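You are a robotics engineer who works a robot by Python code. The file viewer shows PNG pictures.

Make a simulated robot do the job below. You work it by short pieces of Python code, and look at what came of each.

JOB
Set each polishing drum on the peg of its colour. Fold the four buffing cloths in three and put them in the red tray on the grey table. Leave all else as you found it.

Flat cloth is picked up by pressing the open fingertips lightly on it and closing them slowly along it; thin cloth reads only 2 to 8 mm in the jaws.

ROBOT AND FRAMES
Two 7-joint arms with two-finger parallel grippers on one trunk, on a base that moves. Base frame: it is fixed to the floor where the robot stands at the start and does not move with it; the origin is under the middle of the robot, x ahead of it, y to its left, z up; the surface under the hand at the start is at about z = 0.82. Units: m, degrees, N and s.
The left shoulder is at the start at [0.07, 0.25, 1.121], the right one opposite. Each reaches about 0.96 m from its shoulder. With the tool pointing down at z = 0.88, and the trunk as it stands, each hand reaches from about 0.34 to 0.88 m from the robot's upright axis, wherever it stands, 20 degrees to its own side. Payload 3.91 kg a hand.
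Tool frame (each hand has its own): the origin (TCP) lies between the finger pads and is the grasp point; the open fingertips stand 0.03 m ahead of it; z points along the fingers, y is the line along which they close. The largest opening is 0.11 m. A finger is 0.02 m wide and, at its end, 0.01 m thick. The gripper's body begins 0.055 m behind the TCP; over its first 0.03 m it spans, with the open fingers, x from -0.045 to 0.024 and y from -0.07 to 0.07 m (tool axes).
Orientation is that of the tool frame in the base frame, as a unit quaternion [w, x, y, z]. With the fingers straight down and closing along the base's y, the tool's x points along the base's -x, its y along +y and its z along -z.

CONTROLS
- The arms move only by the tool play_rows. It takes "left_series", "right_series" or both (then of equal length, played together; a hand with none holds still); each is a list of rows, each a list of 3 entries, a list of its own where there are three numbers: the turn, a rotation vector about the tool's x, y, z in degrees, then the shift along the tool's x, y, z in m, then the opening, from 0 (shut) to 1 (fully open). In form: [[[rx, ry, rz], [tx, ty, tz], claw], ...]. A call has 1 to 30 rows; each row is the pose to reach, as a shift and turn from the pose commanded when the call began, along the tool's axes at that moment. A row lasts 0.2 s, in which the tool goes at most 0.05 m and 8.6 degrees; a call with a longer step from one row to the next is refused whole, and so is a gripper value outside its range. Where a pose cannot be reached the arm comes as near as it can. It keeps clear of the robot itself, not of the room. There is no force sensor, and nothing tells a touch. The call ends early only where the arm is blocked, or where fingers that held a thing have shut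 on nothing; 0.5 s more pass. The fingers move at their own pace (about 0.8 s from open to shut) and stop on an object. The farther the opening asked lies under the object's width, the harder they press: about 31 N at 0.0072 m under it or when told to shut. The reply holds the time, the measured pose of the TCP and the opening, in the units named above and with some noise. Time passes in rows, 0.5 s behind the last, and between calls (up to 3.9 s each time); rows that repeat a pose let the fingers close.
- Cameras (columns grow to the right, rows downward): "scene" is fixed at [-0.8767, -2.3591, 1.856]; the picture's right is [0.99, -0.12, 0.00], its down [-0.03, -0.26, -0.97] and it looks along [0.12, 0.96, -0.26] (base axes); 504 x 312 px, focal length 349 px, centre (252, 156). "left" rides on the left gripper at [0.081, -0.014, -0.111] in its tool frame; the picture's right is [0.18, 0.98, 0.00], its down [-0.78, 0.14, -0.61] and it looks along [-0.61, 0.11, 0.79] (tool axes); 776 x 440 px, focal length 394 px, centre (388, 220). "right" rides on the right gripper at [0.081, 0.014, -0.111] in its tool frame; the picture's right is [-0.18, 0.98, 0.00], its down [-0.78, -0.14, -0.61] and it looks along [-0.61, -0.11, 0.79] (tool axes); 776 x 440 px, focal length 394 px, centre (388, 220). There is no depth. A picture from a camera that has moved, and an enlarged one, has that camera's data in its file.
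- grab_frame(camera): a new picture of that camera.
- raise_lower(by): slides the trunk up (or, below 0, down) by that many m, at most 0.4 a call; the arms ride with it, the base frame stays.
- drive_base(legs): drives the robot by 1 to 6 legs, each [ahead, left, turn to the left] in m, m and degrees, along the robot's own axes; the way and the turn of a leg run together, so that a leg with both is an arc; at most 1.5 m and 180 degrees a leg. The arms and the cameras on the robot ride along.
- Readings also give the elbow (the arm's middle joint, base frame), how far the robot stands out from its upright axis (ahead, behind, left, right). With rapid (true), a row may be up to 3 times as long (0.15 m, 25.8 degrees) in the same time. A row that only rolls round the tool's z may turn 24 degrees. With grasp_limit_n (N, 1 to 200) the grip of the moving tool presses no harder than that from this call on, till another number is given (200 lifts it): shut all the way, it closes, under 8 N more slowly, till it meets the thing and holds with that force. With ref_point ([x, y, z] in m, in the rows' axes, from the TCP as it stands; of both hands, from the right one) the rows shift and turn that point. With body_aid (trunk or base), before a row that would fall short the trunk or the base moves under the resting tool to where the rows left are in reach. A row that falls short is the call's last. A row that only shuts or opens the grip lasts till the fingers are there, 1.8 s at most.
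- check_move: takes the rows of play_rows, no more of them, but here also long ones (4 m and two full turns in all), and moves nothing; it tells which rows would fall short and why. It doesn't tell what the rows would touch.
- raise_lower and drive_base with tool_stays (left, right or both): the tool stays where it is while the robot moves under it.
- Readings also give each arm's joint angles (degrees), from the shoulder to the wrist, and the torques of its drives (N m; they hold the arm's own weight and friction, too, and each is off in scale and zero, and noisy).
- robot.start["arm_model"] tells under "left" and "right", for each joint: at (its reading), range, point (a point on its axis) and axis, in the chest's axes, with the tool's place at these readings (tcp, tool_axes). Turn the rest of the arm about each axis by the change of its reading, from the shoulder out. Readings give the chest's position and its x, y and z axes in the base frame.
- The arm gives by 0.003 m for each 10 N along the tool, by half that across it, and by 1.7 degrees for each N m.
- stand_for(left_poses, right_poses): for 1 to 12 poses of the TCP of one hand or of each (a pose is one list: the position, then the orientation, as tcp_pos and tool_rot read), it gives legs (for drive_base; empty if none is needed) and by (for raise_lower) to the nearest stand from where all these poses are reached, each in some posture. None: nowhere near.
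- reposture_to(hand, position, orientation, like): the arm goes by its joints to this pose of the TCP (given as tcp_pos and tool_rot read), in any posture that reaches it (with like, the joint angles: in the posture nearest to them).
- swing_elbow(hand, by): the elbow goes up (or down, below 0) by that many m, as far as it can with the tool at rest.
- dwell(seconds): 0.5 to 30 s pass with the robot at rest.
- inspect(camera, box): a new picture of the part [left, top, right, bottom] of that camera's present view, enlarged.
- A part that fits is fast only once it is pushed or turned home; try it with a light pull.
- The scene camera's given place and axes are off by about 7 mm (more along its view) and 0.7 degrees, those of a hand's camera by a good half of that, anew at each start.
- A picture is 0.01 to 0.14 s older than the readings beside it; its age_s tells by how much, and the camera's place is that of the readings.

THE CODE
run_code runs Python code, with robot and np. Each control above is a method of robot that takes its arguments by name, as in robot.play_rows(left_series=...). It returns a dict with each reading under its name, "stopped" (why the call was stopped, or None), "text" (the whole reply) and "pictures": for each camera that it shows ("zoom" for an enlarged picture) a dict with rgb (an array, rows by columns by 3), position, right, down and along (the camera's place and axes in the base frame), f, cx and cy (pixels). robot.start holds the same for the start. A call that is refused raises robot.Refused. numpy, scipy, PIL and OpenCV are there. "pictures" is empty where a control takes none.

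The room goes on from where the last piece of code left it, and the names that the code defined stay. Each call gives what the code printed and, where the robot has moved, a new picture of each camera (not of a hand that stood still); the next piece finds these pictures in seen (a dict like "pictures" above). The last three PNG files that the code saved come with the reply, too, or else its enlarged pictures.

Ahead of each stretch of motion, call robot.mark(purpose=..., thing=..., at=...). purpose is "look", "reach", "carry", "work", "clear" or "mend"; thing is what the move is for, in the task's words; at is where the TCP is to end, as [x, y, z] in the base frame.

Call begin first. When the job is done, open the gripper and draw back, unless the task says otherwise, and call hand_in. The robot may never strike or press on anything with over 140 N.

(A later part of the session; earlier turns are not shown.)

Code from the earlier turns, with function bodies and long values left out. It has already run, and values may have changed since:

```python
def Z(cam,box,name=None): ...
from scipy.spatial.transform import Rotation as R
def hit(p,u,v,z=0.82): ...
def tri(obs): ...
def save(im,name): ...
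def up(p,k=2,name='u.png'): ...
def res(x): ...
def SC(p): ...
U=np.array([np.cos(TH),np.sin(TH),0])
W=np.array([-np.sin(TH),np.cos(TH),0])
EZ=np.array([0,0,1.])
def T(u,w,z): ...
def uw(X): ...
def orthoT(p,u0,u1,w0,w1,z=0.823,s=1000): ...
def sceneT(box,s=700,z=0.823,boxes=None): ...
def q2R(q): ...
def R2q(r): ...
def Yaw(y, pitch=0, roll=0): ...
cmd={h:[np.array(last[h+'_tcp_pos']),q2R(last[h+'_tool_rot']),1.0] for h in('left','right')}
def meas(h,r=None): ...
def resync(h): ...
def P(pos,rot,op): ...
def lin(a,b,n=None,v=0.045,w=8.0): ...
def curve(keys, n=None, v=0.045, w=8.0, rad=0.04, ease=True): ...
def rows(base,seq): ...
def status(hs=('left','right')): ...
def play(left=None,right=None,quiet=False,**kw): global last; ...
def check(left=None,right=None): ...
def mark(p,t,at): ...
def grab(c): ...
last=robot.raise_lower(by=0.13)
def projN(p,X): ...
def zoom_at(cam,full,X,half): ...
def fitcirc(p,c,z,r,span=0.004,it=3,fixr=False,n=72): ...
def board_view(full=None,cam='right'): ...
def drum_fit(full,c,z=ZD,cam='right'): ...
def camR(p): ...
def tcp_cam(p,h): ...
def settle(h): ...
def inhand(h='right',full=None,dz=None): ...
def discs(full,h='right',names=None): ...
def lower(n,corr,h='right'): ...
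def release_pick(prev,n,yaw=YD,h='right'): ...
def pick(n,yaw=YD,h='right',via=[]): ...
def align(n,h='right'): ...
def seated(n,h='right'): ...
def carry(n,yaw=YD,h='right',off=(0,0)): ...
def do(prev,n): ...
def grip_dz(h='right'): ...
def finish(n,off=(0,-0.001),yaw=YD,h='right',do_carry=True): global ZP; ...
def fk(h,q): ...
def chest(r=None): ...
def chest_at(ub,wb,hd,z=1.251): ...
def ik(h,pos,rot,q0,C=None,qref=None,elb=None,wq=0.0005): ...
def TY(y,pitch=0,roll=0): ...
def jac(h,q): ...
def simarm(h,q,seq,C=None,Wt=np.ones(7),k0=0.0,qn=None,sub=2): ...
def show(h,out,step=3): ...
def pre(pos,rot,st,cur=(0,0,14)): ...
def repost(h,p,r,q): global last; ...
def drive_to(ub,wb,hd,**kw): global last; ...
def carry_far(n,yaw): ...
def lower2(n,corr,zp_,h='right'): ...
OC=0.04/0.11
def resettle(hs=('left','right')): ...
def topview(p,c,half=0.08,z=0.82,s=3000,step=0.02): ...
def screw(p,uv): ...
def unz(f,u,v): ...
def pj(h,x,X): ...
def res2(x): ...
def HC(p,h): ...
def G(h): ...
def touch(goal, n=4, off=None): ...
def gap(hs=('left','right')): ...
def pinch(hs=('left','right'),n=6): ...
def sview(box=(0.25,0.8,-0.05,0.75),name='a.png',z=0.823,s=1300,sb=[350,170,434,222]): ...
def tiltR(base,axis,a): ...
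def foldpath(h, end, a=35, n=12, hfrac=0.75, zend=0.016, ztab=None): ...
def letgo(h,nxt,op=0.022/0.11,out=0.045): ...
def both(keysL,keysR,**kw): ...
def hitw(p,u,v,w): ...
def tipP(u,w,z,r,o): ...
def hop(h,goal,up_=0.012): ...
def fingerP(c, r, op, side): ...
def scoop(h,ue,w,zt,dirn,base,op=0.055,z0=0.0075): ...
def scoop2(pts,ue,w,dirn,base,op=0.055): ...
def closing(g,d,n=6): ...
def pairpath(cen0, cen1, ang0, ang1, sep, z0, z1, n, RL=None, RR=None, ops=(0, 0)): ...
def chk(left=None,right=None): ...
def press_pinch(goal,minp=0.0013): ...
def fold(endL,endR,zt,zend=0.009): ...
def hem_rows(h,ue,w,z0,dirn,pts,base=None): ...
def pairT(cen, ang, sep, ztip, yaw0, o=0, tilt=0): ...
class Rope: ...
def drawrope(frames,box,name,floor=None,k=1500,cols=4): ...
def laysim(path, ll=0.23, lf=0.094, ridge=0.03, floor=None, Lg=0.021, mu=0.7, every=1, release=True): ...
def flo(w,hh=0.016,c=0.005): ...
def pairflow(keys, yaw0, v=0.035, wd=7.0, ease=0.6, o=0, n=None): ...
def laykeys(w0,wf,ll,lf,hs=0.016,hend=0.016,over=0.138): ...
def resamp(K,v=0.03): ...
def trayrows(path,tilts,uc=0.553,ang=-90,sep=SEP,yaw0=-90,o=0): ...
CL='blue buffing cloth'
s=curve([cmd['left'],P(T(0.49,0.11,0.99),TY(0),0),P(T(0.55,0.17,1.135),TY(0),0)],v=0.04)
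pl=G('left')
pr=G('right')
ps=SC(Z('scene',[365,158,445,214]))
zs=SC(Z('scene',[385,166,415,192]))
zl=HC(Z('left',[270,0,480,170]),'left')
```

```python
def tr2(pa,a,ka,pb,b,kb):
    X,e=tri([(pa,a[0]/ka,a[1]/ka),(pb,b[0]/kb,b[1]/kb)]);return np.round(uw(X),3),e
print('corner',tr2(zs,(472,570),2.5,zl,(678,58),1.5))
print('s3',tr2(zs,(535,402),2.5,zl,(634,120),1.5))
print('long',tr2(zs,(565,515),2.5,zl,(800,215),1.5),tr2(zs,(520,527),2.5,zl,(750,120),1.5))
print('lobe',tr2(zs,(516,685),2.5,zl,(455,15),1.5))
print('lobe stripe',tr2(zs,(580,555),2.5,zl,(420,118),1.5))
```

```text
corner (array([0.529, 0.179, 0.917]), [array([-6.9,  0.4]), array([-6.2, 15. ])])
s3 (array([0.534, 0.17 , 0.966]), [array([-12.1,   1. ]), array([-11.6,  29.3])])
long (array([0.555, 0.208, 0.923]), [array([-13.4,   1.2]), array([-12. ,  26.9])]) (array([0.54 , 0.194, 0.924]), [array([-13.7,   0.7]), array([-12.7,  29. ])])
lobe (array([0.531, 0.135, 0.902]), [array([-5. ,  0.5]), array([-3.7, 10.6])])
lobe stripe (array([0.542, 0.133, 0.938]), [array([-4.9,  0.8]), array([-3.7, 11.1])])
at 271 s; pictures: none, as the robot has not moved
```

```python
for nm,px,z in[('corner',(678,58),0.917),('long1',(750,120),0.921),('long2',(800,215),0.923),('s3',(634,120),0.962),('s3b',(730,200),0.965),('lobe',(455,15),0.90),('lobe s',(420,118),0.938),('lobe s2',(565,195),0.94),('lobe e',(610,135),0.905)]:
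    print(nm,np.round(uw(hit(zl,px[0]/1.5,px[1]/1.5,z)),3))
def side(az,dn):
    # tool z towards azimuth az (table frame), dn degrees below level, camera on top
    d=np.cos(np.radians(az))*U+np.sin(np.radians(az))*W;z=np.cos(np.radians(dn))*d-np.sin(np.radians(dn))*EZ;x=np.sin(np.radians(dn))*d+np.cos(np.radians(dn))*EZ
    return R.from_matrix(np.c_[x,np.cross(z,x),z])
rg_=side(45,15);Gp=T(0.528,0.174,0.942);zt_=rg_.apply([0,0,1])
kR=[cmd['right'],P(T(0.53,-0.08,1.02),side(110,70),OC),P(T(0.45,0.03,0.99),side(65,30),OC),P(Gp-0.09*zt_,rg_,OC),P(Gp,rg_,OC)]
s=curve(kR,w=8.4);print(len(s));o=simarm('right',last['right_joint angles'],s);show('right',o,2);print(chk(None,s))
```

```text
corner [0.525 0.18  0.917]
long1 [0.532 0.196 0.921]
long2 [0.547 0.209 0.923]
s3 [0.527 0.172 0.962]
s3b [0.536 0.19  0.965]
lobe [0.528 0.136 0.9  ]
lobe s [0.539 0.134 0.938]
lobe s2 [0.547 0.162 0.94 ]
lobe e [0.543 0.17  0.905]
22
  r 0 [  90   32  -96   95  -90   84 -113] elb [ 0.41 -0.46  1.25] err 0.0
  r 2 [ 88  32 -95  96 -86  83 -98] elb [ 0.41 -0.46  1.24] err 0.0
  r 4 [ 87  33 -93  97 -83  81 -82] elb [ 0.41 -0.46  1.24] err 0.0
  r 6 [ 86  34 -92 100 -82  77 -65] elb [ 0.4  -0.47  1.23] err 0.0
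  r 8 [ 84  36 -91 104 -82  70 -49] elb [ 0.4  -0.48  1.22] err 0.0
  r 10 [ 81  38 -90 110 -86  60 -32] elb [ 0.39 -0.49  1.2 ] err 0.0
  r 12 [ 76  40 -90 117 -99  46 -14] elb [ 0.37 -0.5   1.18] err 0.0
  r 14 [  67   40  -88  123 -124   38   13] elb [ 0.36 -0.5   1.13] err 0.0
  r 16 [  51   35  -80  125 -155   42   35] elb [ 0.33 -0.47  1.04] err 0.0
  r 18 [  -7  -15  -28  120 -162   56  -35] elb [ 0.03 -0.15  0.87] err 0.0
  r 20 [  -1  -15  -29  104 -162   40  -31] elb [ 0.08 -0.15  0.87] err 0.029
  r 21 [   2  -15  -30  100 -162   38  -30] elb [ 0.1  -0.15  0.87] err 0.031
True
at 271 s; pictures: scene
```

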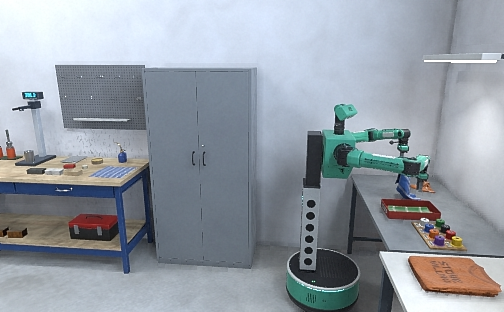

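```python
for az,dn in[(60,25),(65,22),(70,20),(60,30)]:
    rg_=side(az,dn);Gp=T(0.525,0.176,0.944);zt_=rg_.apply([0,0,1])
    kR=[cmd['right'],P(T(0.54,-0.08,1.02),side(120,70),OC),P(Gp-0.15*zt_,side(az+12,dn+10),OC),P(Gp-0.085*zt_,rg_,OC),P(Gp,rg_,OC)]
    s=curve(kR,w=8.4);print(az,dn,len(s));o=simarm('right',last['right_joint angles'],s);show('right',o[-7:],3)
```

```text
60 25 19
  r 0 [  75   36  -90  117 -105   41   -4] elb [ 0.39 -0.48  1.17] err 0.0
  r 3 [  56   28  -82  118 -151   41   34] elb [ 0.36 -0.43  1.05] err 0.0
  r 6 [  50   14  -80  100 -162   36   37] elb [ 0.37 -0.34  1.  ] err 0.0
  r 6 [  50   14  -80  100 -162   36   37] elb [ 0.37 -0.34  1.  ] err 0.0
65 22 19
  r 0 [ 73  37 -89 115 -98  39 -16] elb [ 0.38 -0.48  1.16] err 0.0
  r 3 [  54   29  -80  116 -144   33   24] elb [ 0.35 -0.44  1.05] err 0.0
  r 6 [  48   15  -78   99 -154   30   26] elb [ 0.36 -0.34  1.  ] err 0.0
  r 6 [  48   15  -78   99 -154   30   26] elb [ 0.36 -0.34  1.  ] err 0.0
70 20 19
  r 0 [ 71  37 -88 112 -89  40 -27] elb [ 0.38 -0.49  1.15] err 0.0
  r 3 [  55   30  -82  112 -132   26   12] elb [ 0.36 -0.45  1.06] err 0.0
  r 6 [  49   15  -78   97 -143   24   15] elb [ 0.36 -0.35  1.  ] err 0.0
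  r 6 [  49   15  -78   97 -143   24   15] elb [ 0.36 -0.35  1.  ] err 0.0
60 30 19
  r 0 [  78   34  -91  116 -104   45   -2] elb [ 0.4  -0.47  1.18] err 0.0
  r 3 [  62   26  -86  118 -146   45   37] elb [ 0.39 -0.42  1.08] err 0.0
  r 6 [  56   13  -85  100 -157   40   40] elb [ 0.39 -0.33  1.03] err 0.0
  r 6 [  56   13  -85  100 -157   40   40] elb [ 0.39 -0.33  1.03] err 0.0
at 271 s; pictures: none, as the robot has not moved
```

```python
az,dn=68,27;O3=0.034/0.11
rg_=side(az,dn);Gp=T(0.526,0.176,0.946);zt_=rg_.apply([0,0,1])
kR=[cmd['right'],P(T(0.54,-0.08,1.02),side(120,70),OC),P(Gp-0.155*zt_,side(az+12,dn+10),O3),P(Gp-0.095*zt_,rg_,O3)]
s=curve(kR,w=8.4);assert chk(None,s);mark('reach',CL,Gp);assert play(right=s)
pp=resettle(['right']);pr=HC(pp['right'],'right');pl=G('left');up(pr,2,'r.png');up(pl,1.5,'l.png');print(np.round(uw(last['right_elbow']),2))
```

```text
right pos [ 0.5018 -0.0268  0.9896] uw [0.4934 0.0954 0.9896] err mm [-1.4 -1.8  0.5] rot err [-0.2   0.09  0.18] open 0.0358 q [55.3, 27.0, -79.7, 114.6, -143.1, 36.5, 25.0] elb [0.25, -0.5012, 1.047]
right settled err mm [-0.4 -1.8  0.5] rot [-0.11  0.02  0.28]
[ 0.36 -0.43  1.05]
at 276 s; pictures: scene, right, r.png, l.png
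```

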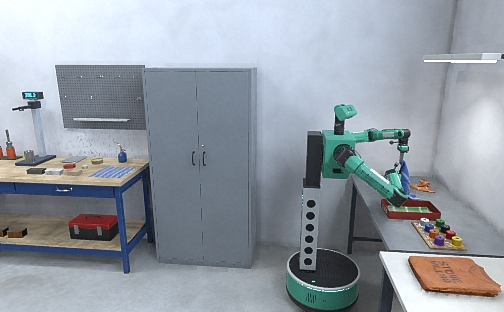

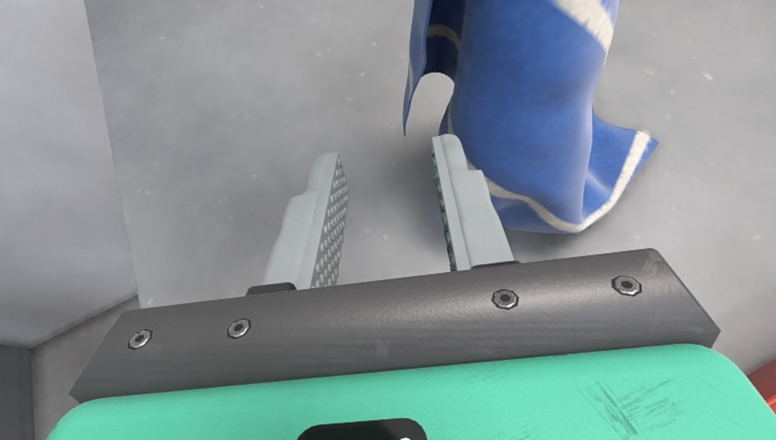

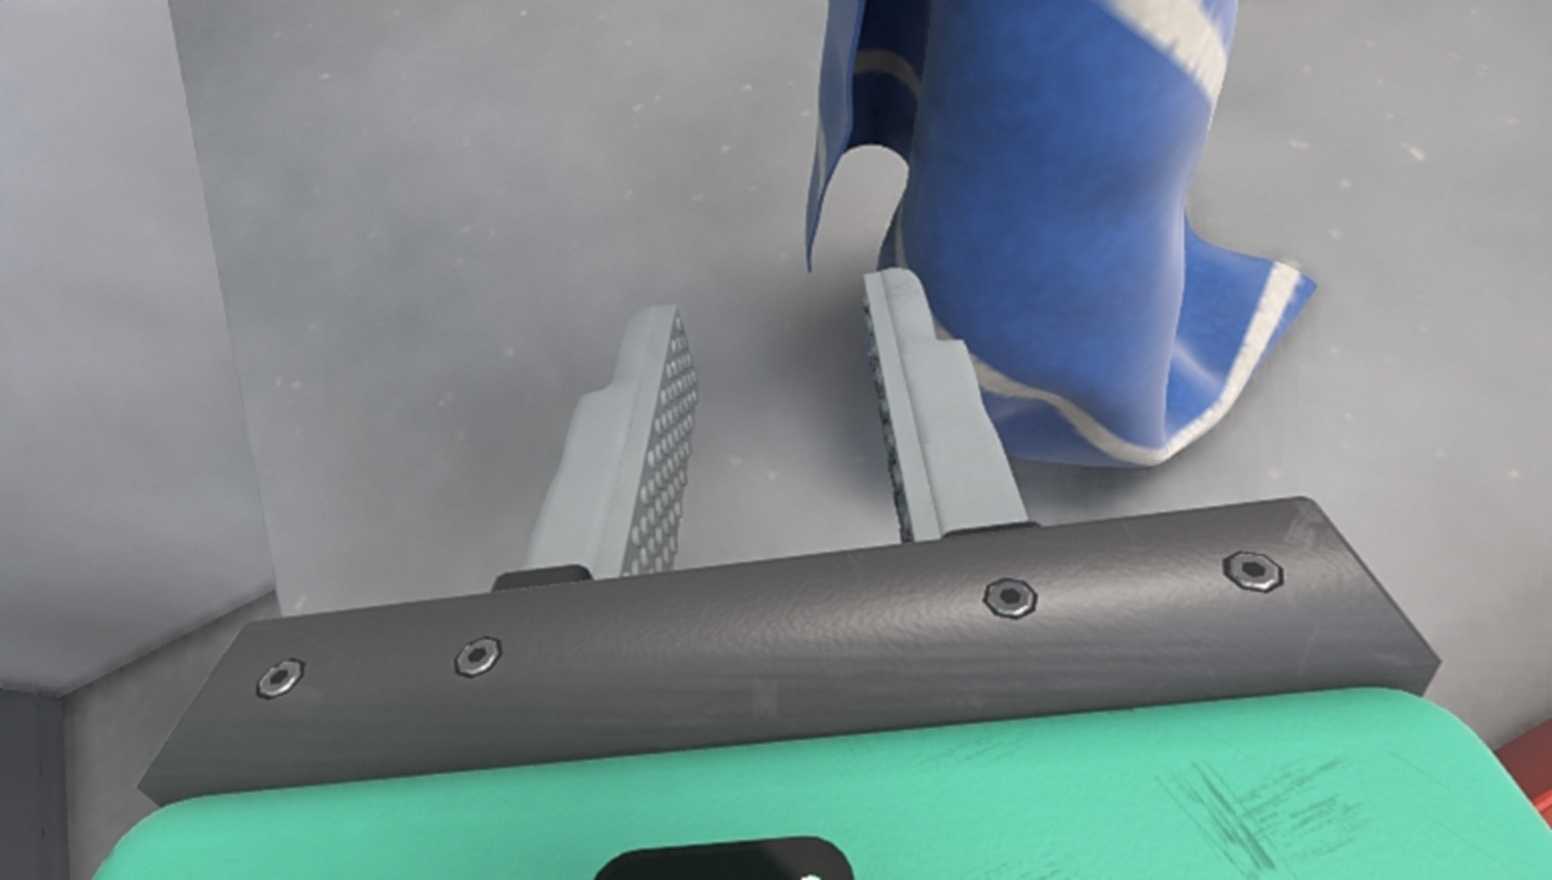

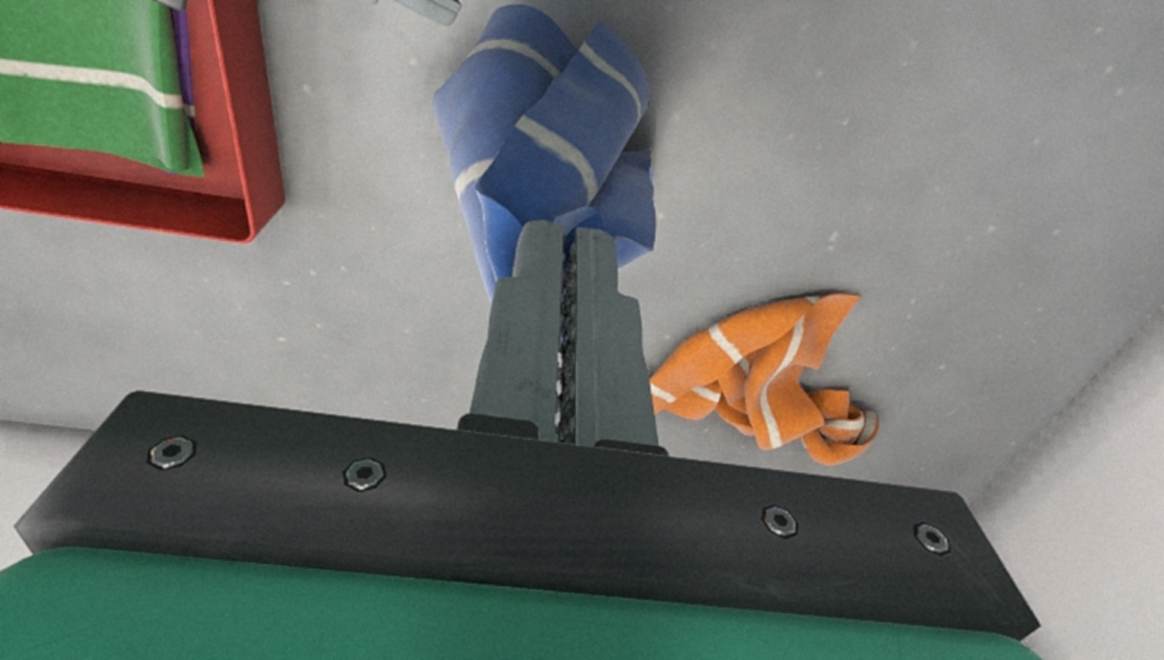

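```python
print(tr2(zs,(472,570),2.5,pr,(810,270),2),tr2(pl,(600,24),1.5,pr,(810,270),2))
Gp0=T(0.526,0.176,0.946)
for nm,px,z in[('corner',(810,270),0.917),('s3',(826,160),0.964),('long',(822,185),0.921),('long2',(850,148),0.923),('valley',(905,160),0.92),('lobe',(880,262),0.905),('lobe2',(897,230),0.938),('lobe3',(912,150),0.97)]:
    X=hit(pr,px[0]/2,px[1]/2,z);print(nm,np.round(uw(X),3),'tool',np.round(rg_.inv().apply(X-Gp0),3))
```

```text
(array([0.53 , 0.171, 0.92 ]), [array([0.1, 0.2]), array([ 0.1, -0. ])]) (array([0.53 , 0.181, 0.906]), [array([-1.2,  4.7]), array([-4.7,  2.5])])
corner [0.531 0.173 0.917] tool [-0.026  0.006  0.012]
s3 [0.538 0.167 0.964] tool [ 0.014  0.015 -0.012]
long [0.548 0.197 0.921] tool [-0.01   0.013  0.036]
long2 [0.562 0.204 0.923] tool [-0.003  0.023  0.045]
valley [0.575 0.192 0.92 ] tool [-0.008  0.04   0.041]
lobe [0.554 0.172 0.905] tool [-0.033  0.028  0.025]
lobe2 [0.552 0.157 0.938] tool [-0.011  0.032 -0.003]
lobe3 [0.554 0.152 0.97 ] tool [ 0.016  0.035 -0.021]
at 276 s; pictures: none, as the robot has not moved
```

```python
g=P(Gp0+rg_.apply([-0.003,0.004,-0.002]),rg_,O3)
s=curve([cmd['right'],P(g[0]-0.05*zt_,rg_,O3),g],v=0.03)+closing(g,rg_.apply([0,0.007,0]),3)
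assert chk(None,s);mark('reach',CL,g[0]);assert play(right=s)
pr=G('right');pl=G('left');up(pr,1.5,'r.png');up(pl,1.5,'l.png');print(np.round(uw(last['right_elbow']),2))
```

```text
right pos [0.5588 0.0359 0.9444] uw [0.5335 0.17   0.9444] err mm [-1.2  1.4  0.2] rot err [ 0.03 -0.08  0.  ] open 0.002 q [55.3, 15.5, -82.6, 98.2, -144.3, 30.9, 23.4] elb [0.2881, -0.432, 1.031]
[ 0.38 -0.35  1.03]
at 278 s; pictures: scene, right, r.png, l.png
```

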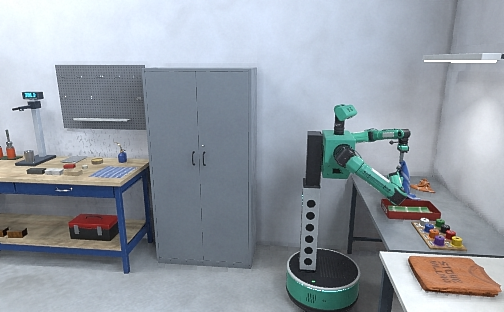

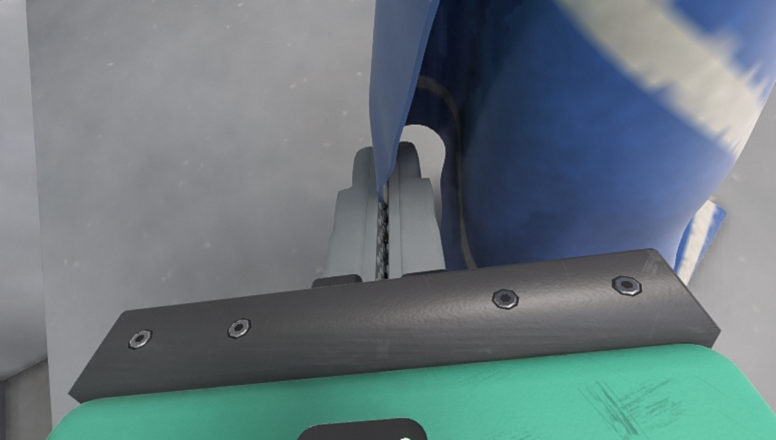

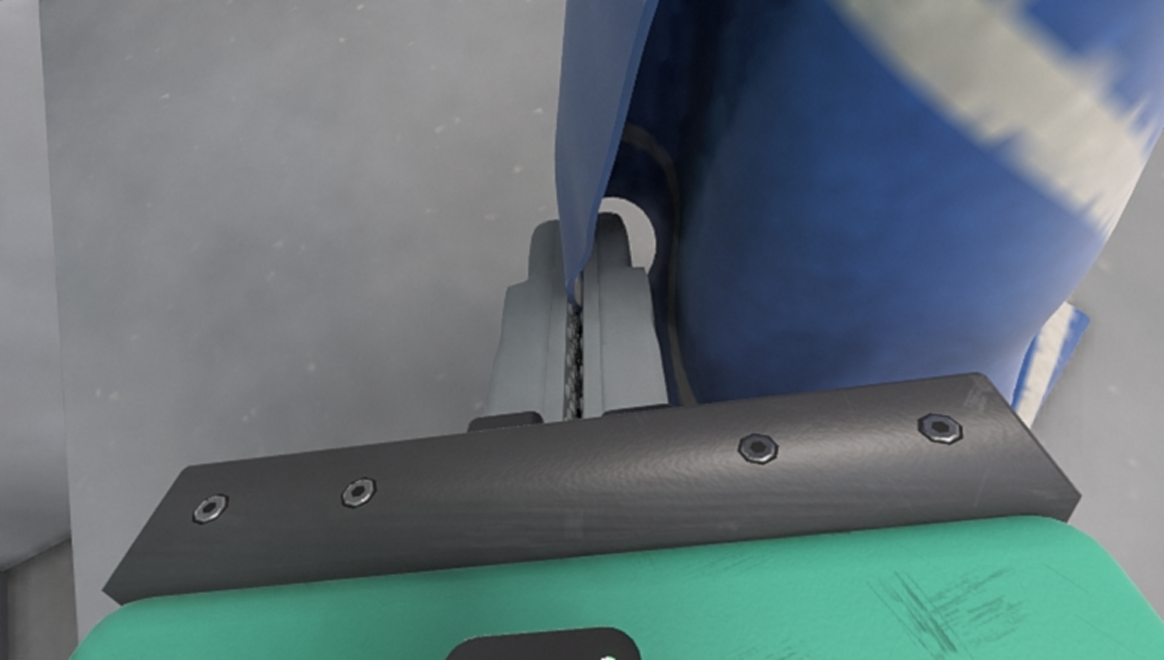

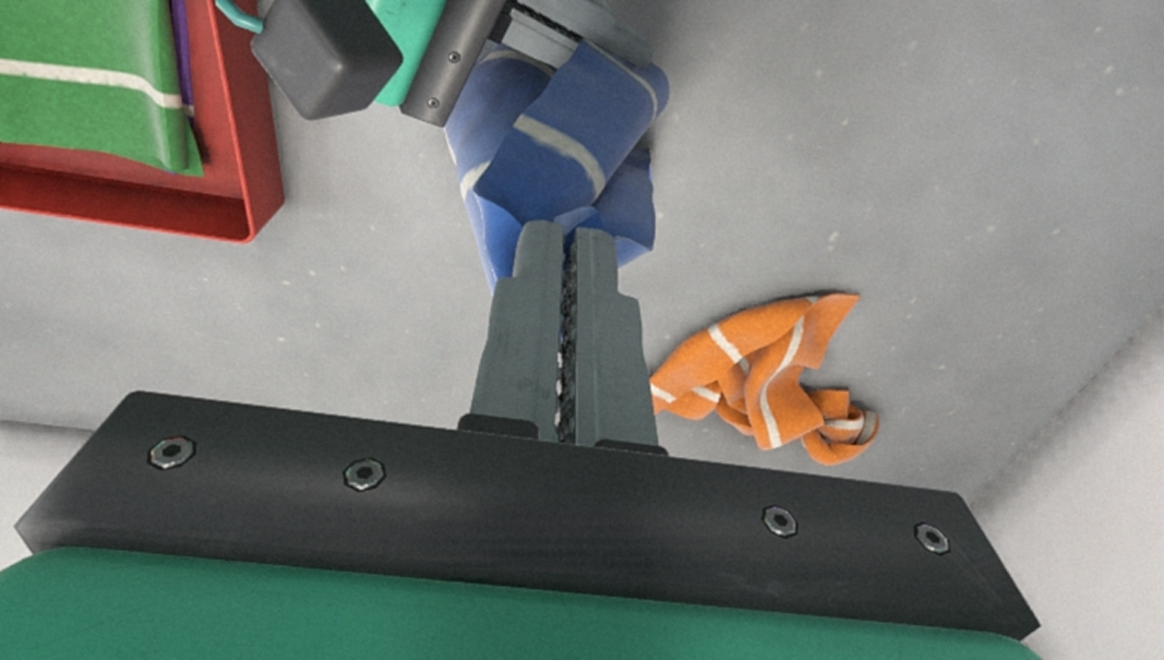

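```python
def tipof(p): return uw(p[0]+p[1].apply([0,0,0.03]))
print(tipof(cmd['left']),tipof(cmd['right']))
S2=0.226
for tilt,uu in[(-25,0.66),(-35,0.70)]:
    eL,eR=pairT((uu,0.155),0,S2,1.215,-90,0,tilt)
    kL=[cmd['left'],tipP(0.57,0.22,1.15,tiltR(TY(-40),W,-10),0),tipP(0.61,0.26,1.20,tiltR(TY(-75),W,tilt*0.7),0),eL]
    kR=[cmd['right'],tipP(0.53,0.11,0.99,side(72,42),0),tipP(0.58,0.05,1.14,tiltR(side(90,75),W,tilt*0.6),0),eR]
    sL,sR=both(kL,kR,v=0.04,w=7.5)
    print(len(sL),[round(np.linalg.norm(tipof(a)-tipof(b)),3) for a,b in zip(sL,sR)])
    show('left',simarm('left',last['left_joint angles'],sL),4);show('right',simarm('right',last['right_joint angles'],sR),4);print(chk(sL,sR))
```

```text
[0.55  0.17  1.105] [0.54503457 0.19374808 0.93061525]
14 [np.float64(0.169), np.float64(0.163), np.float64(0.163), np.float64(0.165), np.float64(0.167), np.float64(0.17), np.float64(0.175), np.float64(0.184), np.float64(0.195), np.float64(0.205), np.float64(0.213), np.float64(0.219), np.float64(0.224), np.float64(0.226)]
  l 0 [  88   41  -75  106   91 -103   61] elb [0.38 0.49 1.24] err 0.0
  l 4 [  90   46  -74  108   88 -103   29] elb [0.36 0.51 1.26] err 0.0
  l 8 [  93   49  -72  106   85 -101   -4] elb [0.34 0.53 1.27] err 0.0
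  l 12 [ 95  49 -73 100  79 -96 -38] elb [0.34 0.53 1.28] err 0.0
  l 13 [ 95  49 -73  99  78 -94 -42] elb [0.34 0.53 1.28] err 0.0
  r 0 [  59   17  -84  100 -140   33   22] elb [ 0.39 -0.36  1.05] err 0.0
  r 4 [  80   24  -89  108 -111   50   11] elb [ 0.43 -0.41  1.19] err 0.0
  r 8 [ 96  20 -89 101 -95  70  -5] elb [ 0.44 -0.38  1.29] err 0.0
  r 12 [109  11 -92  84 -94  85 -16] elb [ 0.44 -0.31  1.38] err 0.0
  r 13 [110   9 -92  82 -95  86 -17] elb [ 0.44 -0.3   1.38] err 0.0
True
14 [np.float64(0.169), np.float64(0.162), np.float64(0.162), np.float64(0.163), np.float64(0.165), np.float64(0.169), np.float64(0.176), np.float64(0.186), np.float64(0.197), np.float64(0.206), np.float64(0.214), np.float64(0.219), np.float64(0.224), np.float64(0.226)]
  l 0 [  88   41  -75  106   91 -103   61] elb [0.38 0.49 1.24] err 0.0
  l 4 [  91   46  -74  108   87 -103   28] elb [0.36 0.52 1.26] err 0.0
  l 8 [ 93  50 -73 109  82 -99  -4] elb [0.33 0.54 1.27] err 0.0
  l 12 [ 94  49 -74 101  71 -88 -38] elb [0.34 0.53 1.28] err 0.0
  l 13 [ 94  49 -74  99  69 -86 -42] elb [0.34 0.53 1.28] err 0.0
  r 0 [  59   18  -84  100 -139   33   22] elb [ 0.4  -0.36  1.05] err 0.0
  r 4 [  82   24  -89  109 -112   52   11] elb [ 0.43 -0.4   1.2 ] err 0.0
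  r 8 [  99   20  -90  103 -100   71   -4] elb [ 0.44 -0.38  1.31] err 0.0
  r 12 [ 108   11  -94   84 -104   80  -15] elb [ 0.44 -0.31  1.38] err 0.0
  r 13 [ 109    9  -94   81 -105   81  -16] elb [ 0.44 -0.3   1.38] err 0.0
True
at 278 s; pictures: scene
```

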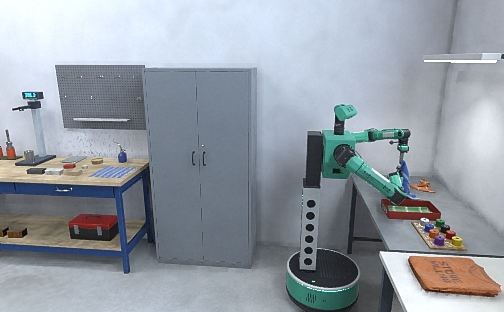

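```python
tilt=-33;eL,eR=pairT((0.72,0.155),0,S2,1.215,-90,0,tilt)
kL=[cmd['left'],tipP(0.575,0.225,1.155,tiltR(TY(-40),W,-10),0),tipP(0.62,0.262,1.205,tiltR(TY(-75),W,tilt*0.7),0),eL]
kR=[cmd['right'],tipP(0.53,0.105,0.985,side(72,42),0),tipP(0.59,0.045,1.14,tiltR(side(90,75),W,tilt*0.6),0),eR]
sL,sR=both(kL,kR,v=0.036,w=7)
print(max(np.linalg.norm(tipof(a)-tipof(b)) for a,b in zip(sL,sR)));assert chk(sL,sR)
mark('work',CL,eL[0]);assert play(left=sL,right=sR,quiet=True);gap()
pl=G('left');pr=G('right');up(pl,1.5,'l.png');up(pr,1.5,'r.png');ps=SC(Z('scene',[365,145,465,214]));up(ps,2.5,'s.png')
```

```text
0.226
left at [0.7041 0.2695 1.2399] err mm [ 0.5  1.5 -0.2] open 0.002 tq [22.79, 2.22, 9.83, -0.39] elb [0.35 0.52 1.28]
right at [0.7035 0.0427 1.2399] err mm [-0.2  0.7 -0.3] open 0.002 tq [38.19, 2.97, 6.72, -2.83] elb [ 0.44 -0.3   1.37]
at 285 s; pictures: scene, right, left, l.png, r.png, s.png
```

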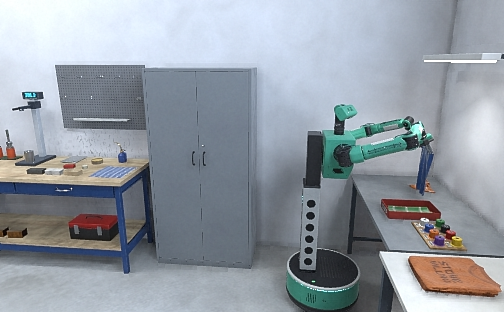

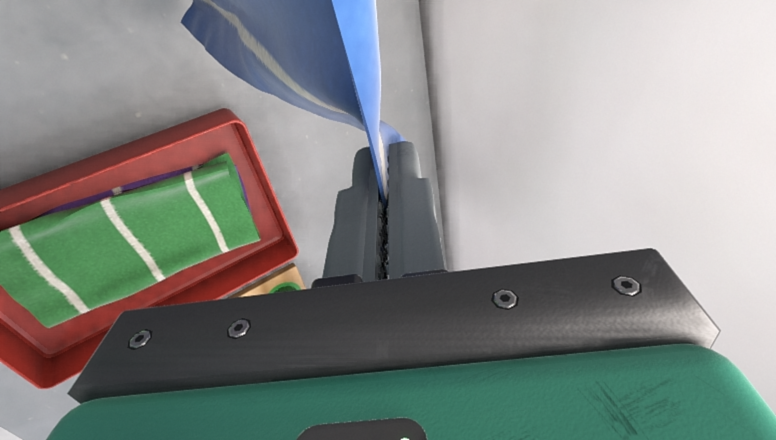

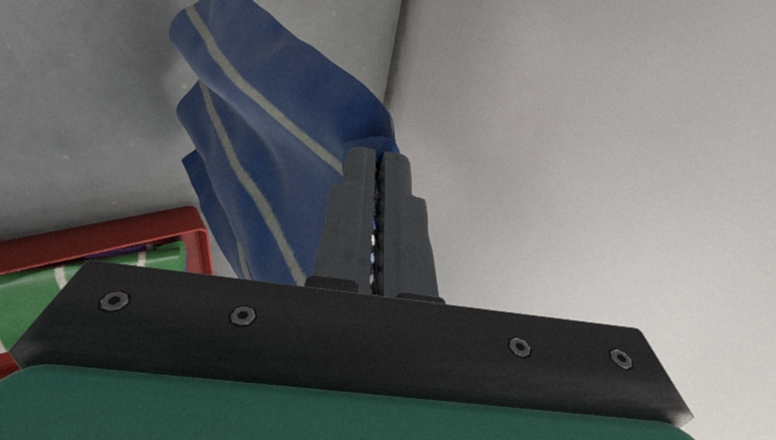

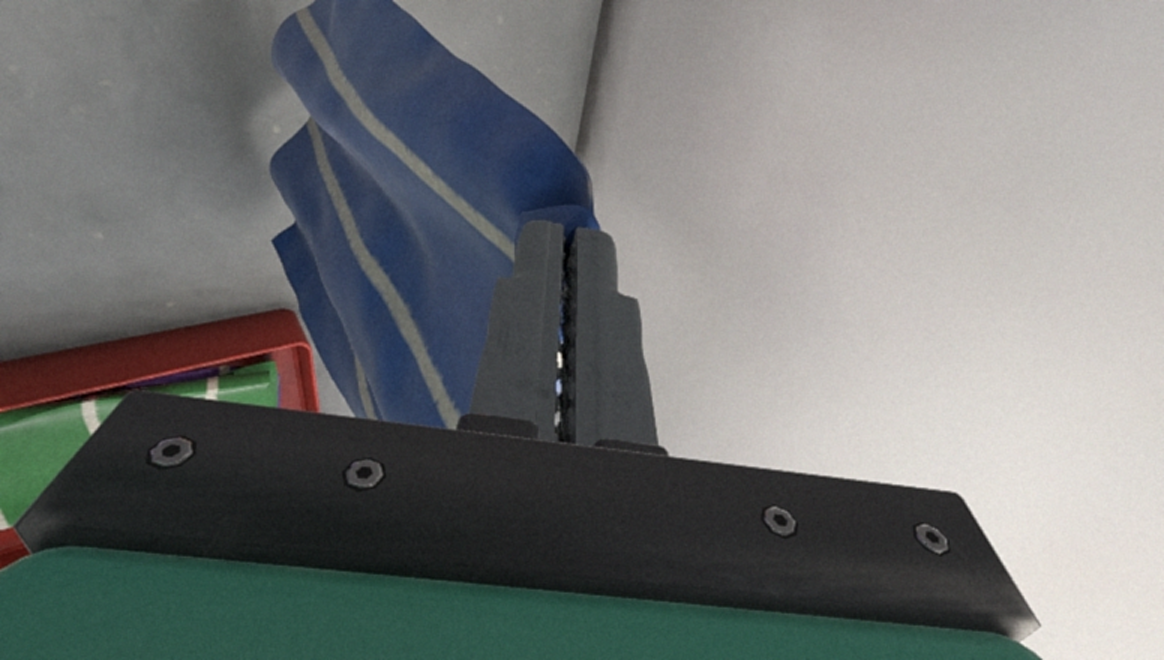

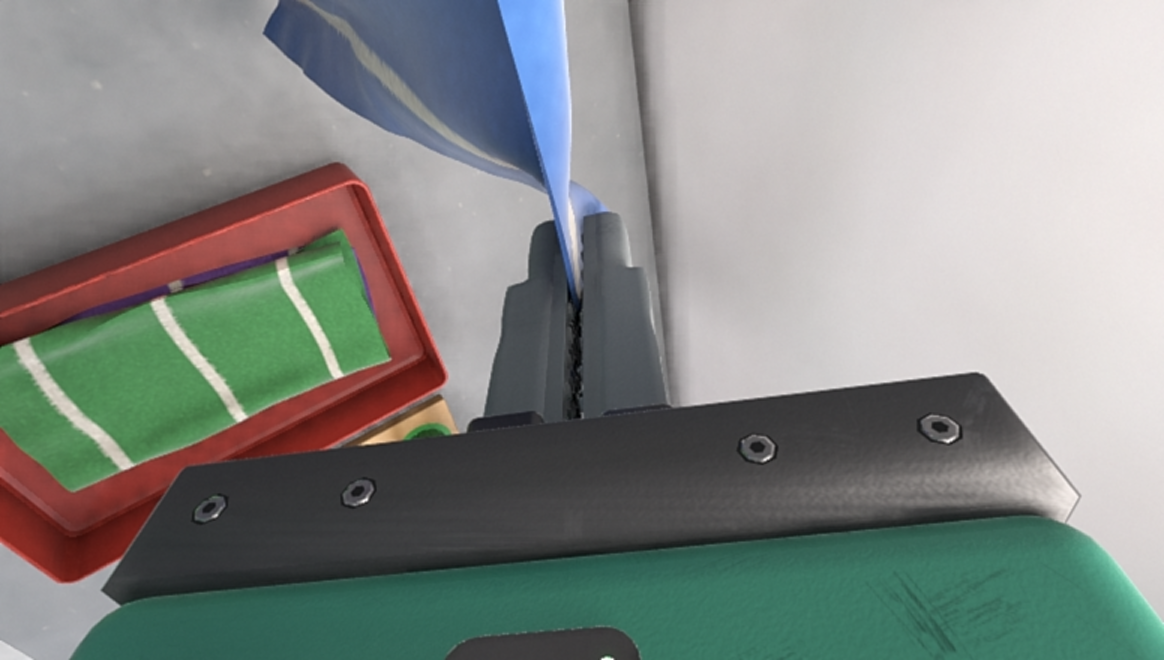

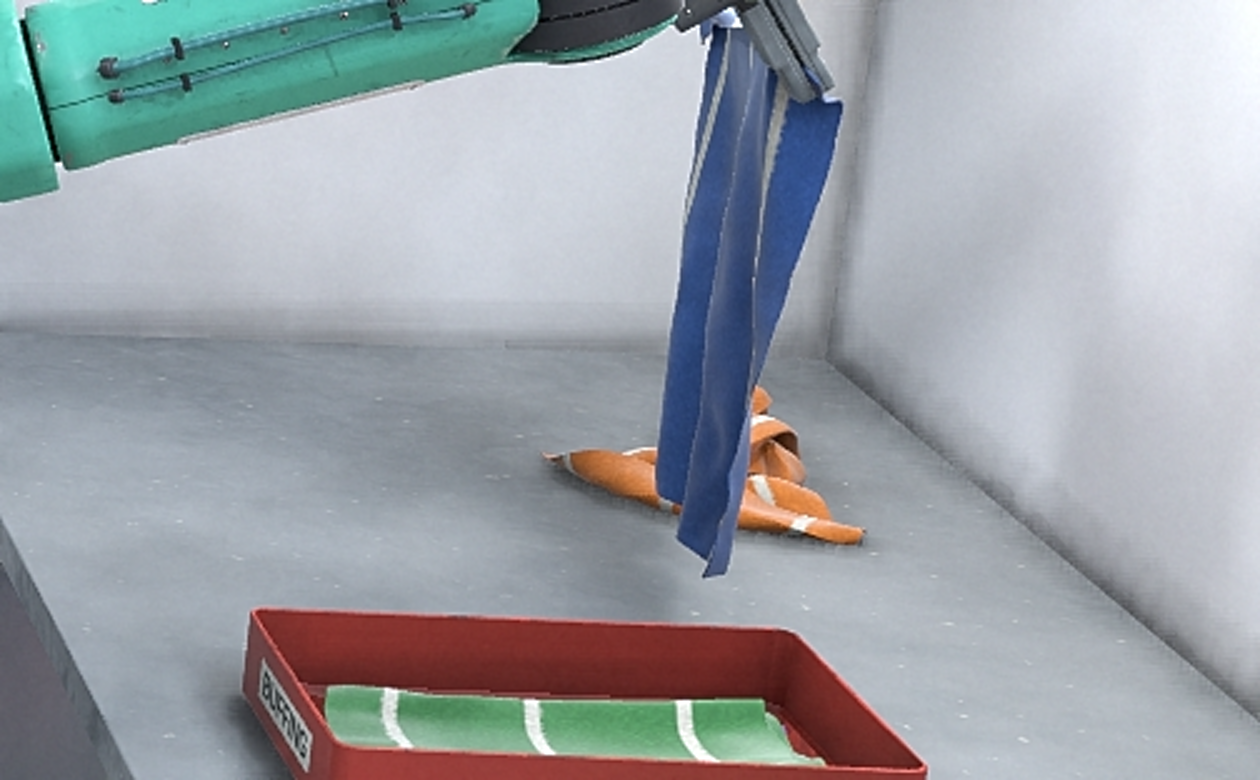

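```python
sL,sR=pairflow([(0.72,0.155,1.215,0,S2,-33),(0.712,0.155,1.178,0,S2,-33),(0.665,0.155,1.158,0,S2,-32),(0.525,0.155,1.02,0,S2,-24),(0.39,0.155,0.885,0,S2,-14),(0.335,0.155,0.832,0,S2,-10)],-90,v=0.033)
print(len(sL));show('left',simarm('left',last['left_joint angles'],sL),6);show('right',simarm('right',last['right_joint angles'],sR),6);print(chk(sL,sR))
```

```text
19
  l 0 [ 93  47 -74  94  69 -85 -44] elb [0.35 0.52 1.27] err 0.0
  l 6 [ 84  59 -78 120  67 -84 -30] elb [0.28 0.58 1.23] err 0.0
  l 12 [ 70  67 -86 135  57 -79 -19] elb [0.23 0.6  1.19] err 0.0
  l 18 [ 55  69 -97 139  41 -73 -11] elb [0.2  0.61 1.16] err 0.0
  l 18 [ 55  69 -97 139  41 -73 -11] elb [0.2  0.61 1.16] err 0.0
  r 0 [ 107    8  -94   77 -105   81  -20] elb [ 0.45 -0.29  1.37] err 0.0
  r 6 [ 101   12  -98  102 -109   83    2] elb [ 0.45 -0.32  1.33] err 0.0
  r 12 [  90   10 -105  115 -115   82   19] elb [ 0.46 -0.31  1.25] err 0.0
  r 18 [  77    5 -114  118 -123   80   31] elb [ 0.45 -0.28  1.15] err 0.0
  r 18 [  77    5 -114  118 -123   80   31] elb [ 0.45 -0.28  1.15] err 0.0
True
at 287 s; pictures: scene
```

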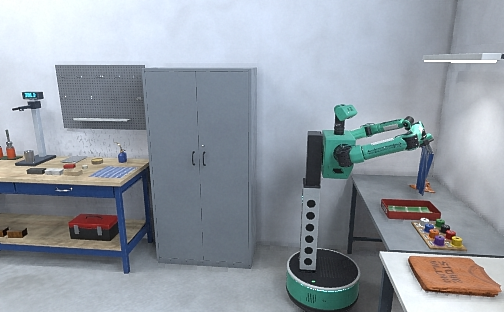

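```python
sL,sR=pairflow([(0.72,0.155,1.215,0,S2,-33),(0.712,0.154,1.178,0,S2,-32),(0.665,0.152,1.158,0,S2,-27),(0.525,0.15,1.02,0,S2,-12),(0.39,0.15,0.885,0,S2,-2),(0.337,0.15,0.832,0,S2,0)],-90,v=0.033)
o=simarm('left',last['left_joint angles'],sL);print(max(uw(e)[1] for q,e,_ in o));assert max(uw(e)[1] for q,e,_ in o)<0.61;assert chk(sL,sR)
mark('work',CL,sL[-1][0]);assert play(left=sL,right=sR,quiet=True);gap()
pl=G('left');pr=G('right');up(pl,1.5,'l.png');up(pr,1.5,'r.png');ps=SC(Z('scene',[352,172,436,218]));up(ps,2.5,'s.png')
```

```text
0.5990513570290013
left at [0.3357 0.2638 0.8621] err mm [-1.3  0.8  0.1] open 0.002 tq [11.35, 7.66, 5.95, 4.29] elb [0.21 0.6  1.16]
right at [0.3358 0.0378 0.8613] err mm [-1.2  0.8 -0.7] open 0.002 tq [28.62, 0.0, 6.05, 2.44] elb [ 0.45 -0.3   1.15]
at 291 s; pictures: scene, right, left, l.png, r.png, s.png
```

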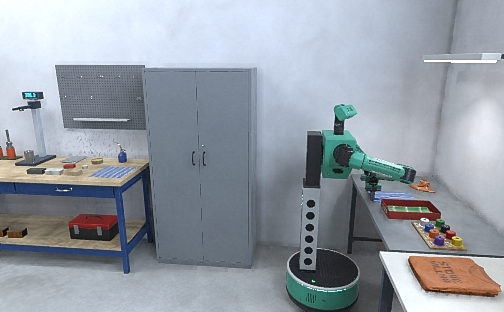

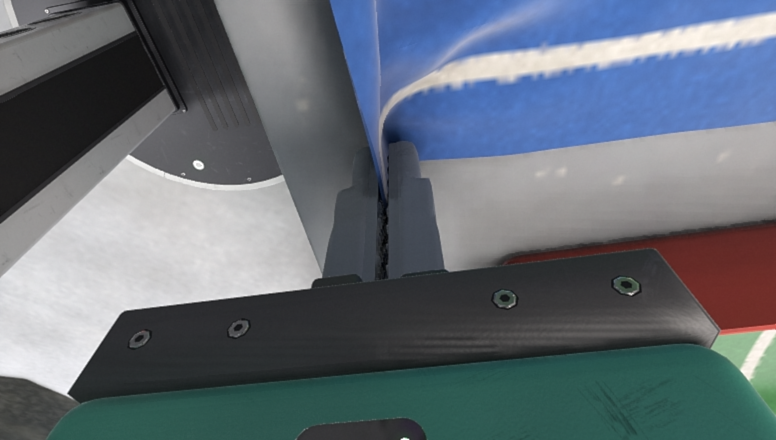

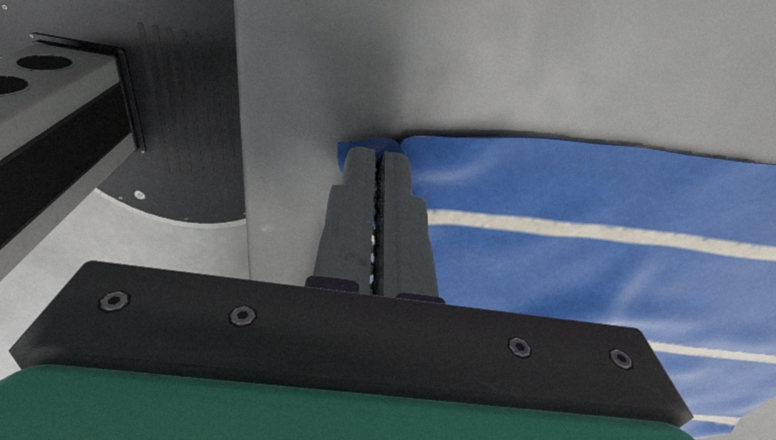

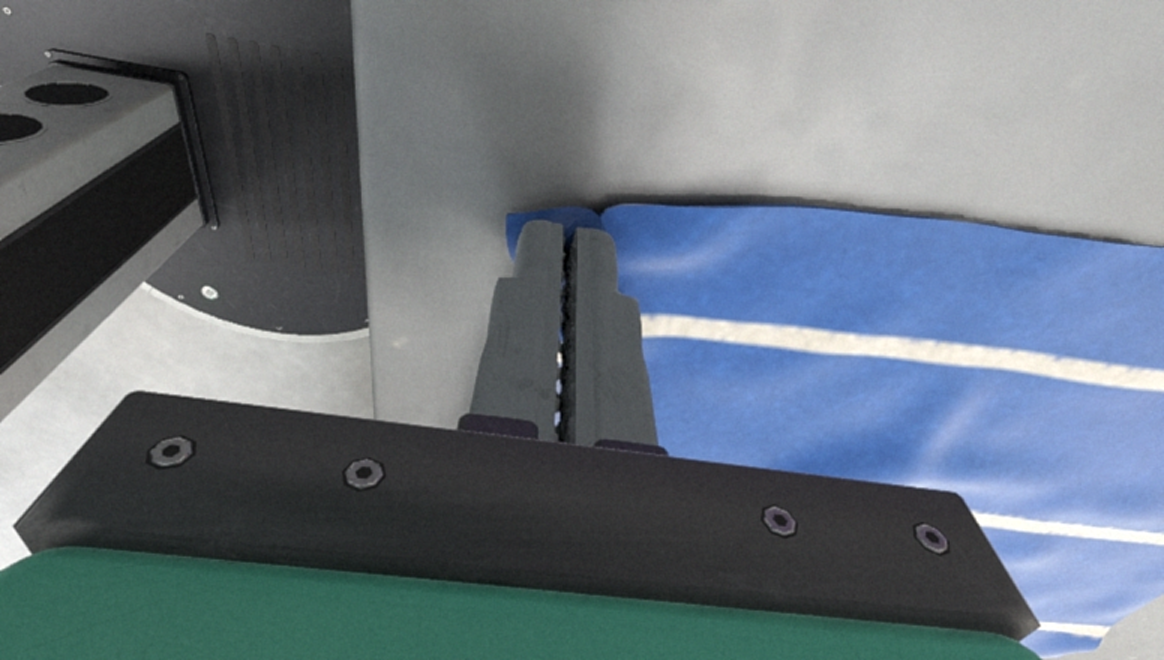

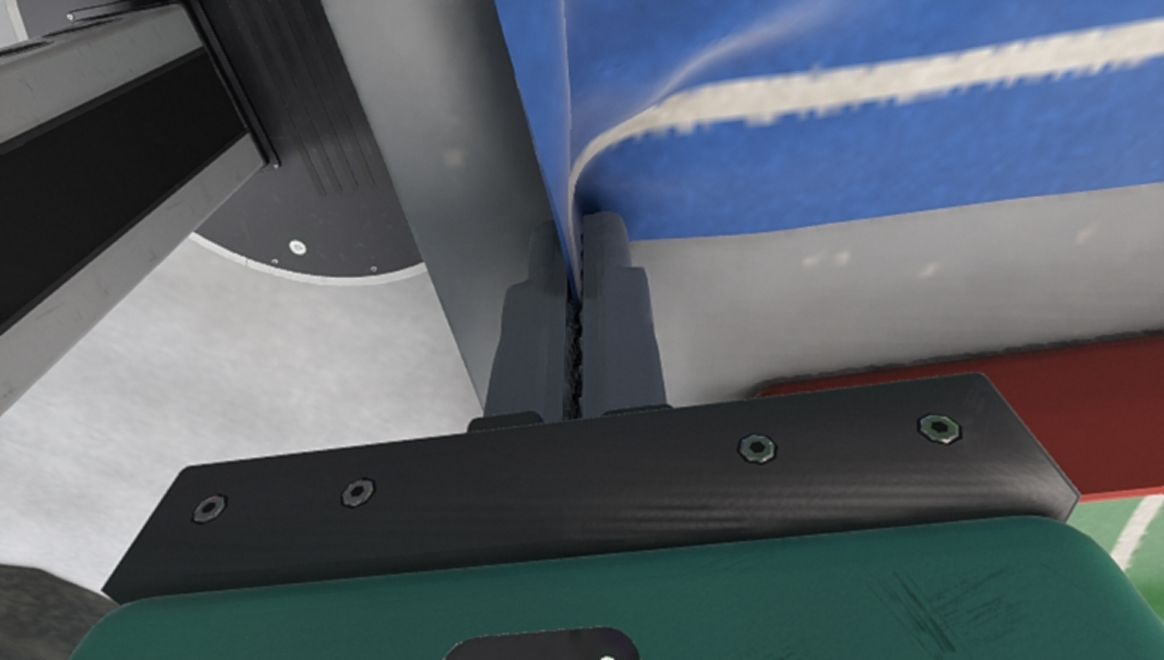

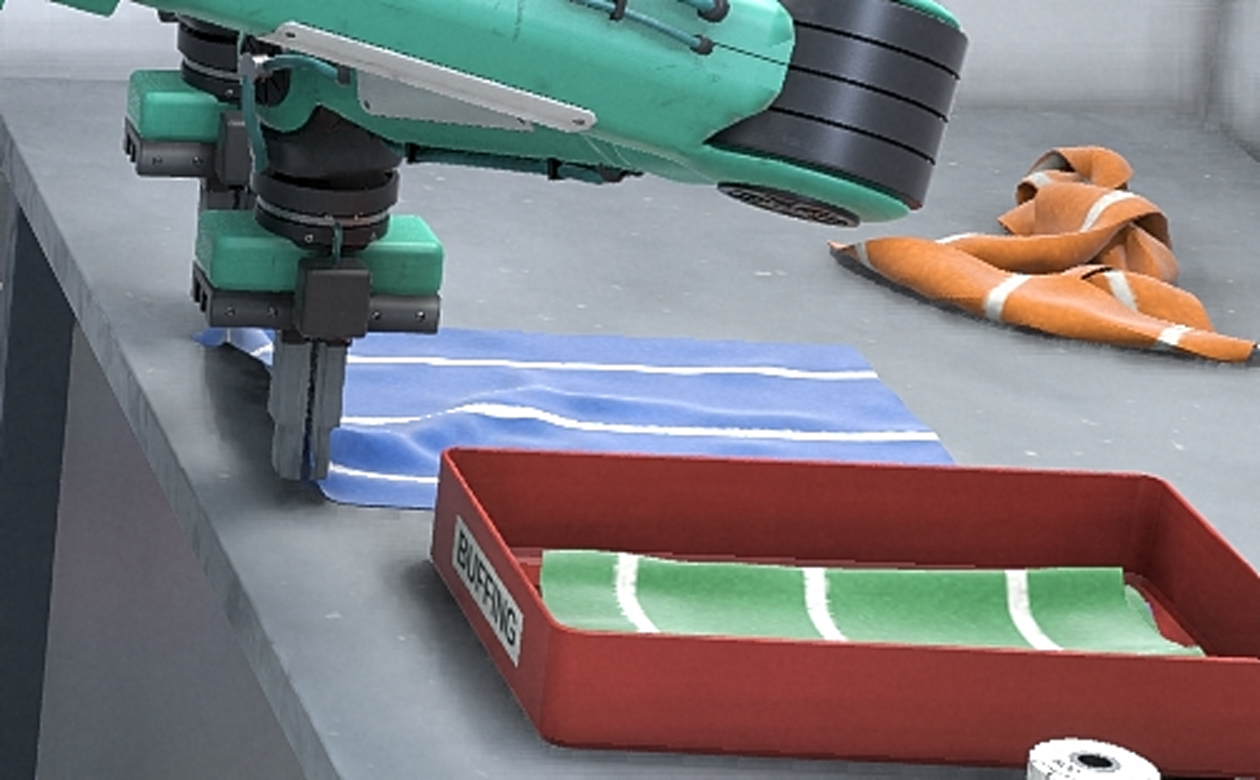

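```python
for a,b in[(855,347),(875,375),(938,437),(955,463),(560,335)]: print(np.round(uw(hit(ps,a/2.5,b/2.5,0.822)),3))
for p_,a,b in[(pl,900,212),(pl,1160,247),(pr,900,215),(pr,1160,183)]: print(np.round(uw(hit(p_,a/1.5,b/1.5,0.821)),3))
seq={}
for h,w_ in(('left',0.262),('right',0.035)):
    a=cmd[h];s=[P(a[0]-0.016*U*t+[0,0,0.004*t],a[1],OC*t) for t in(0.35,0.7,1)]
    seq[h]=(s,[s[-1],P(s[-1][0]+[0,0,0.05],a[1],OC),P(T(0.44,w_,0.915),TY(-90),OC)])
a,b=both(seq['left'][1],seq['right'][1],v=0.04,rad=0.025);sL=seq['left'][0]+a;sR=seq['right'][0]+b
assert chk(sL,sR);mark('reach',CL,sL[-1][0]);assert play(left=sL,right=sR,quiet=True);gap()
pp=resettle();pl=HC(pp['left'],'left');pr=HC(pp['right'],'right')
save(topview(pl,(0.50,0.17),half=0.23,z=0.821,s=2200),'l.png');save(topview(pr,(0.50,0.06),half=0.23,z=0.821,s=2200),'r.png');ps=sview((0.25,0.8,-0.05,0.4),'s.png',s=1800)
```

```text
[0.684 0.288 0.822]
[0.681 0.247 0.822]
[0.686 0.159 0.822]
[0.683 0.124 0.822]
[0.53  0.29  0.822]
[0.426 0.288 0.821]
[0.507 0.292 0.821]
[0.425 0.027 0.821]
[0.493 0.025 0.821]
left at [0.4405 0.2625 0.915 ] err mm [ 0.5  0.5 -0. ] open 0.0401 tq [15.03, 4.84, 8.1, 3.05] elb [0.26 0.58 1.17]
right at [0.4395 0.0355 0.9146] err mm [-0.5  0.5 -0.4] open 0.0398 tq [32.39, -0.59, 7.15, 1.7] elb [ 0.45 -0.33  1.19]
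left settled err mm [ 0.6  0.4 -0. ] rot [-0.05 -0.05 -0.07]
right settled err mm [-0.3  0.6 -0.4] rot [ 0.17  0.05 -0.2 ]
at 294 s; pictures: scene, right, left, l.png, r.png, s.png
```

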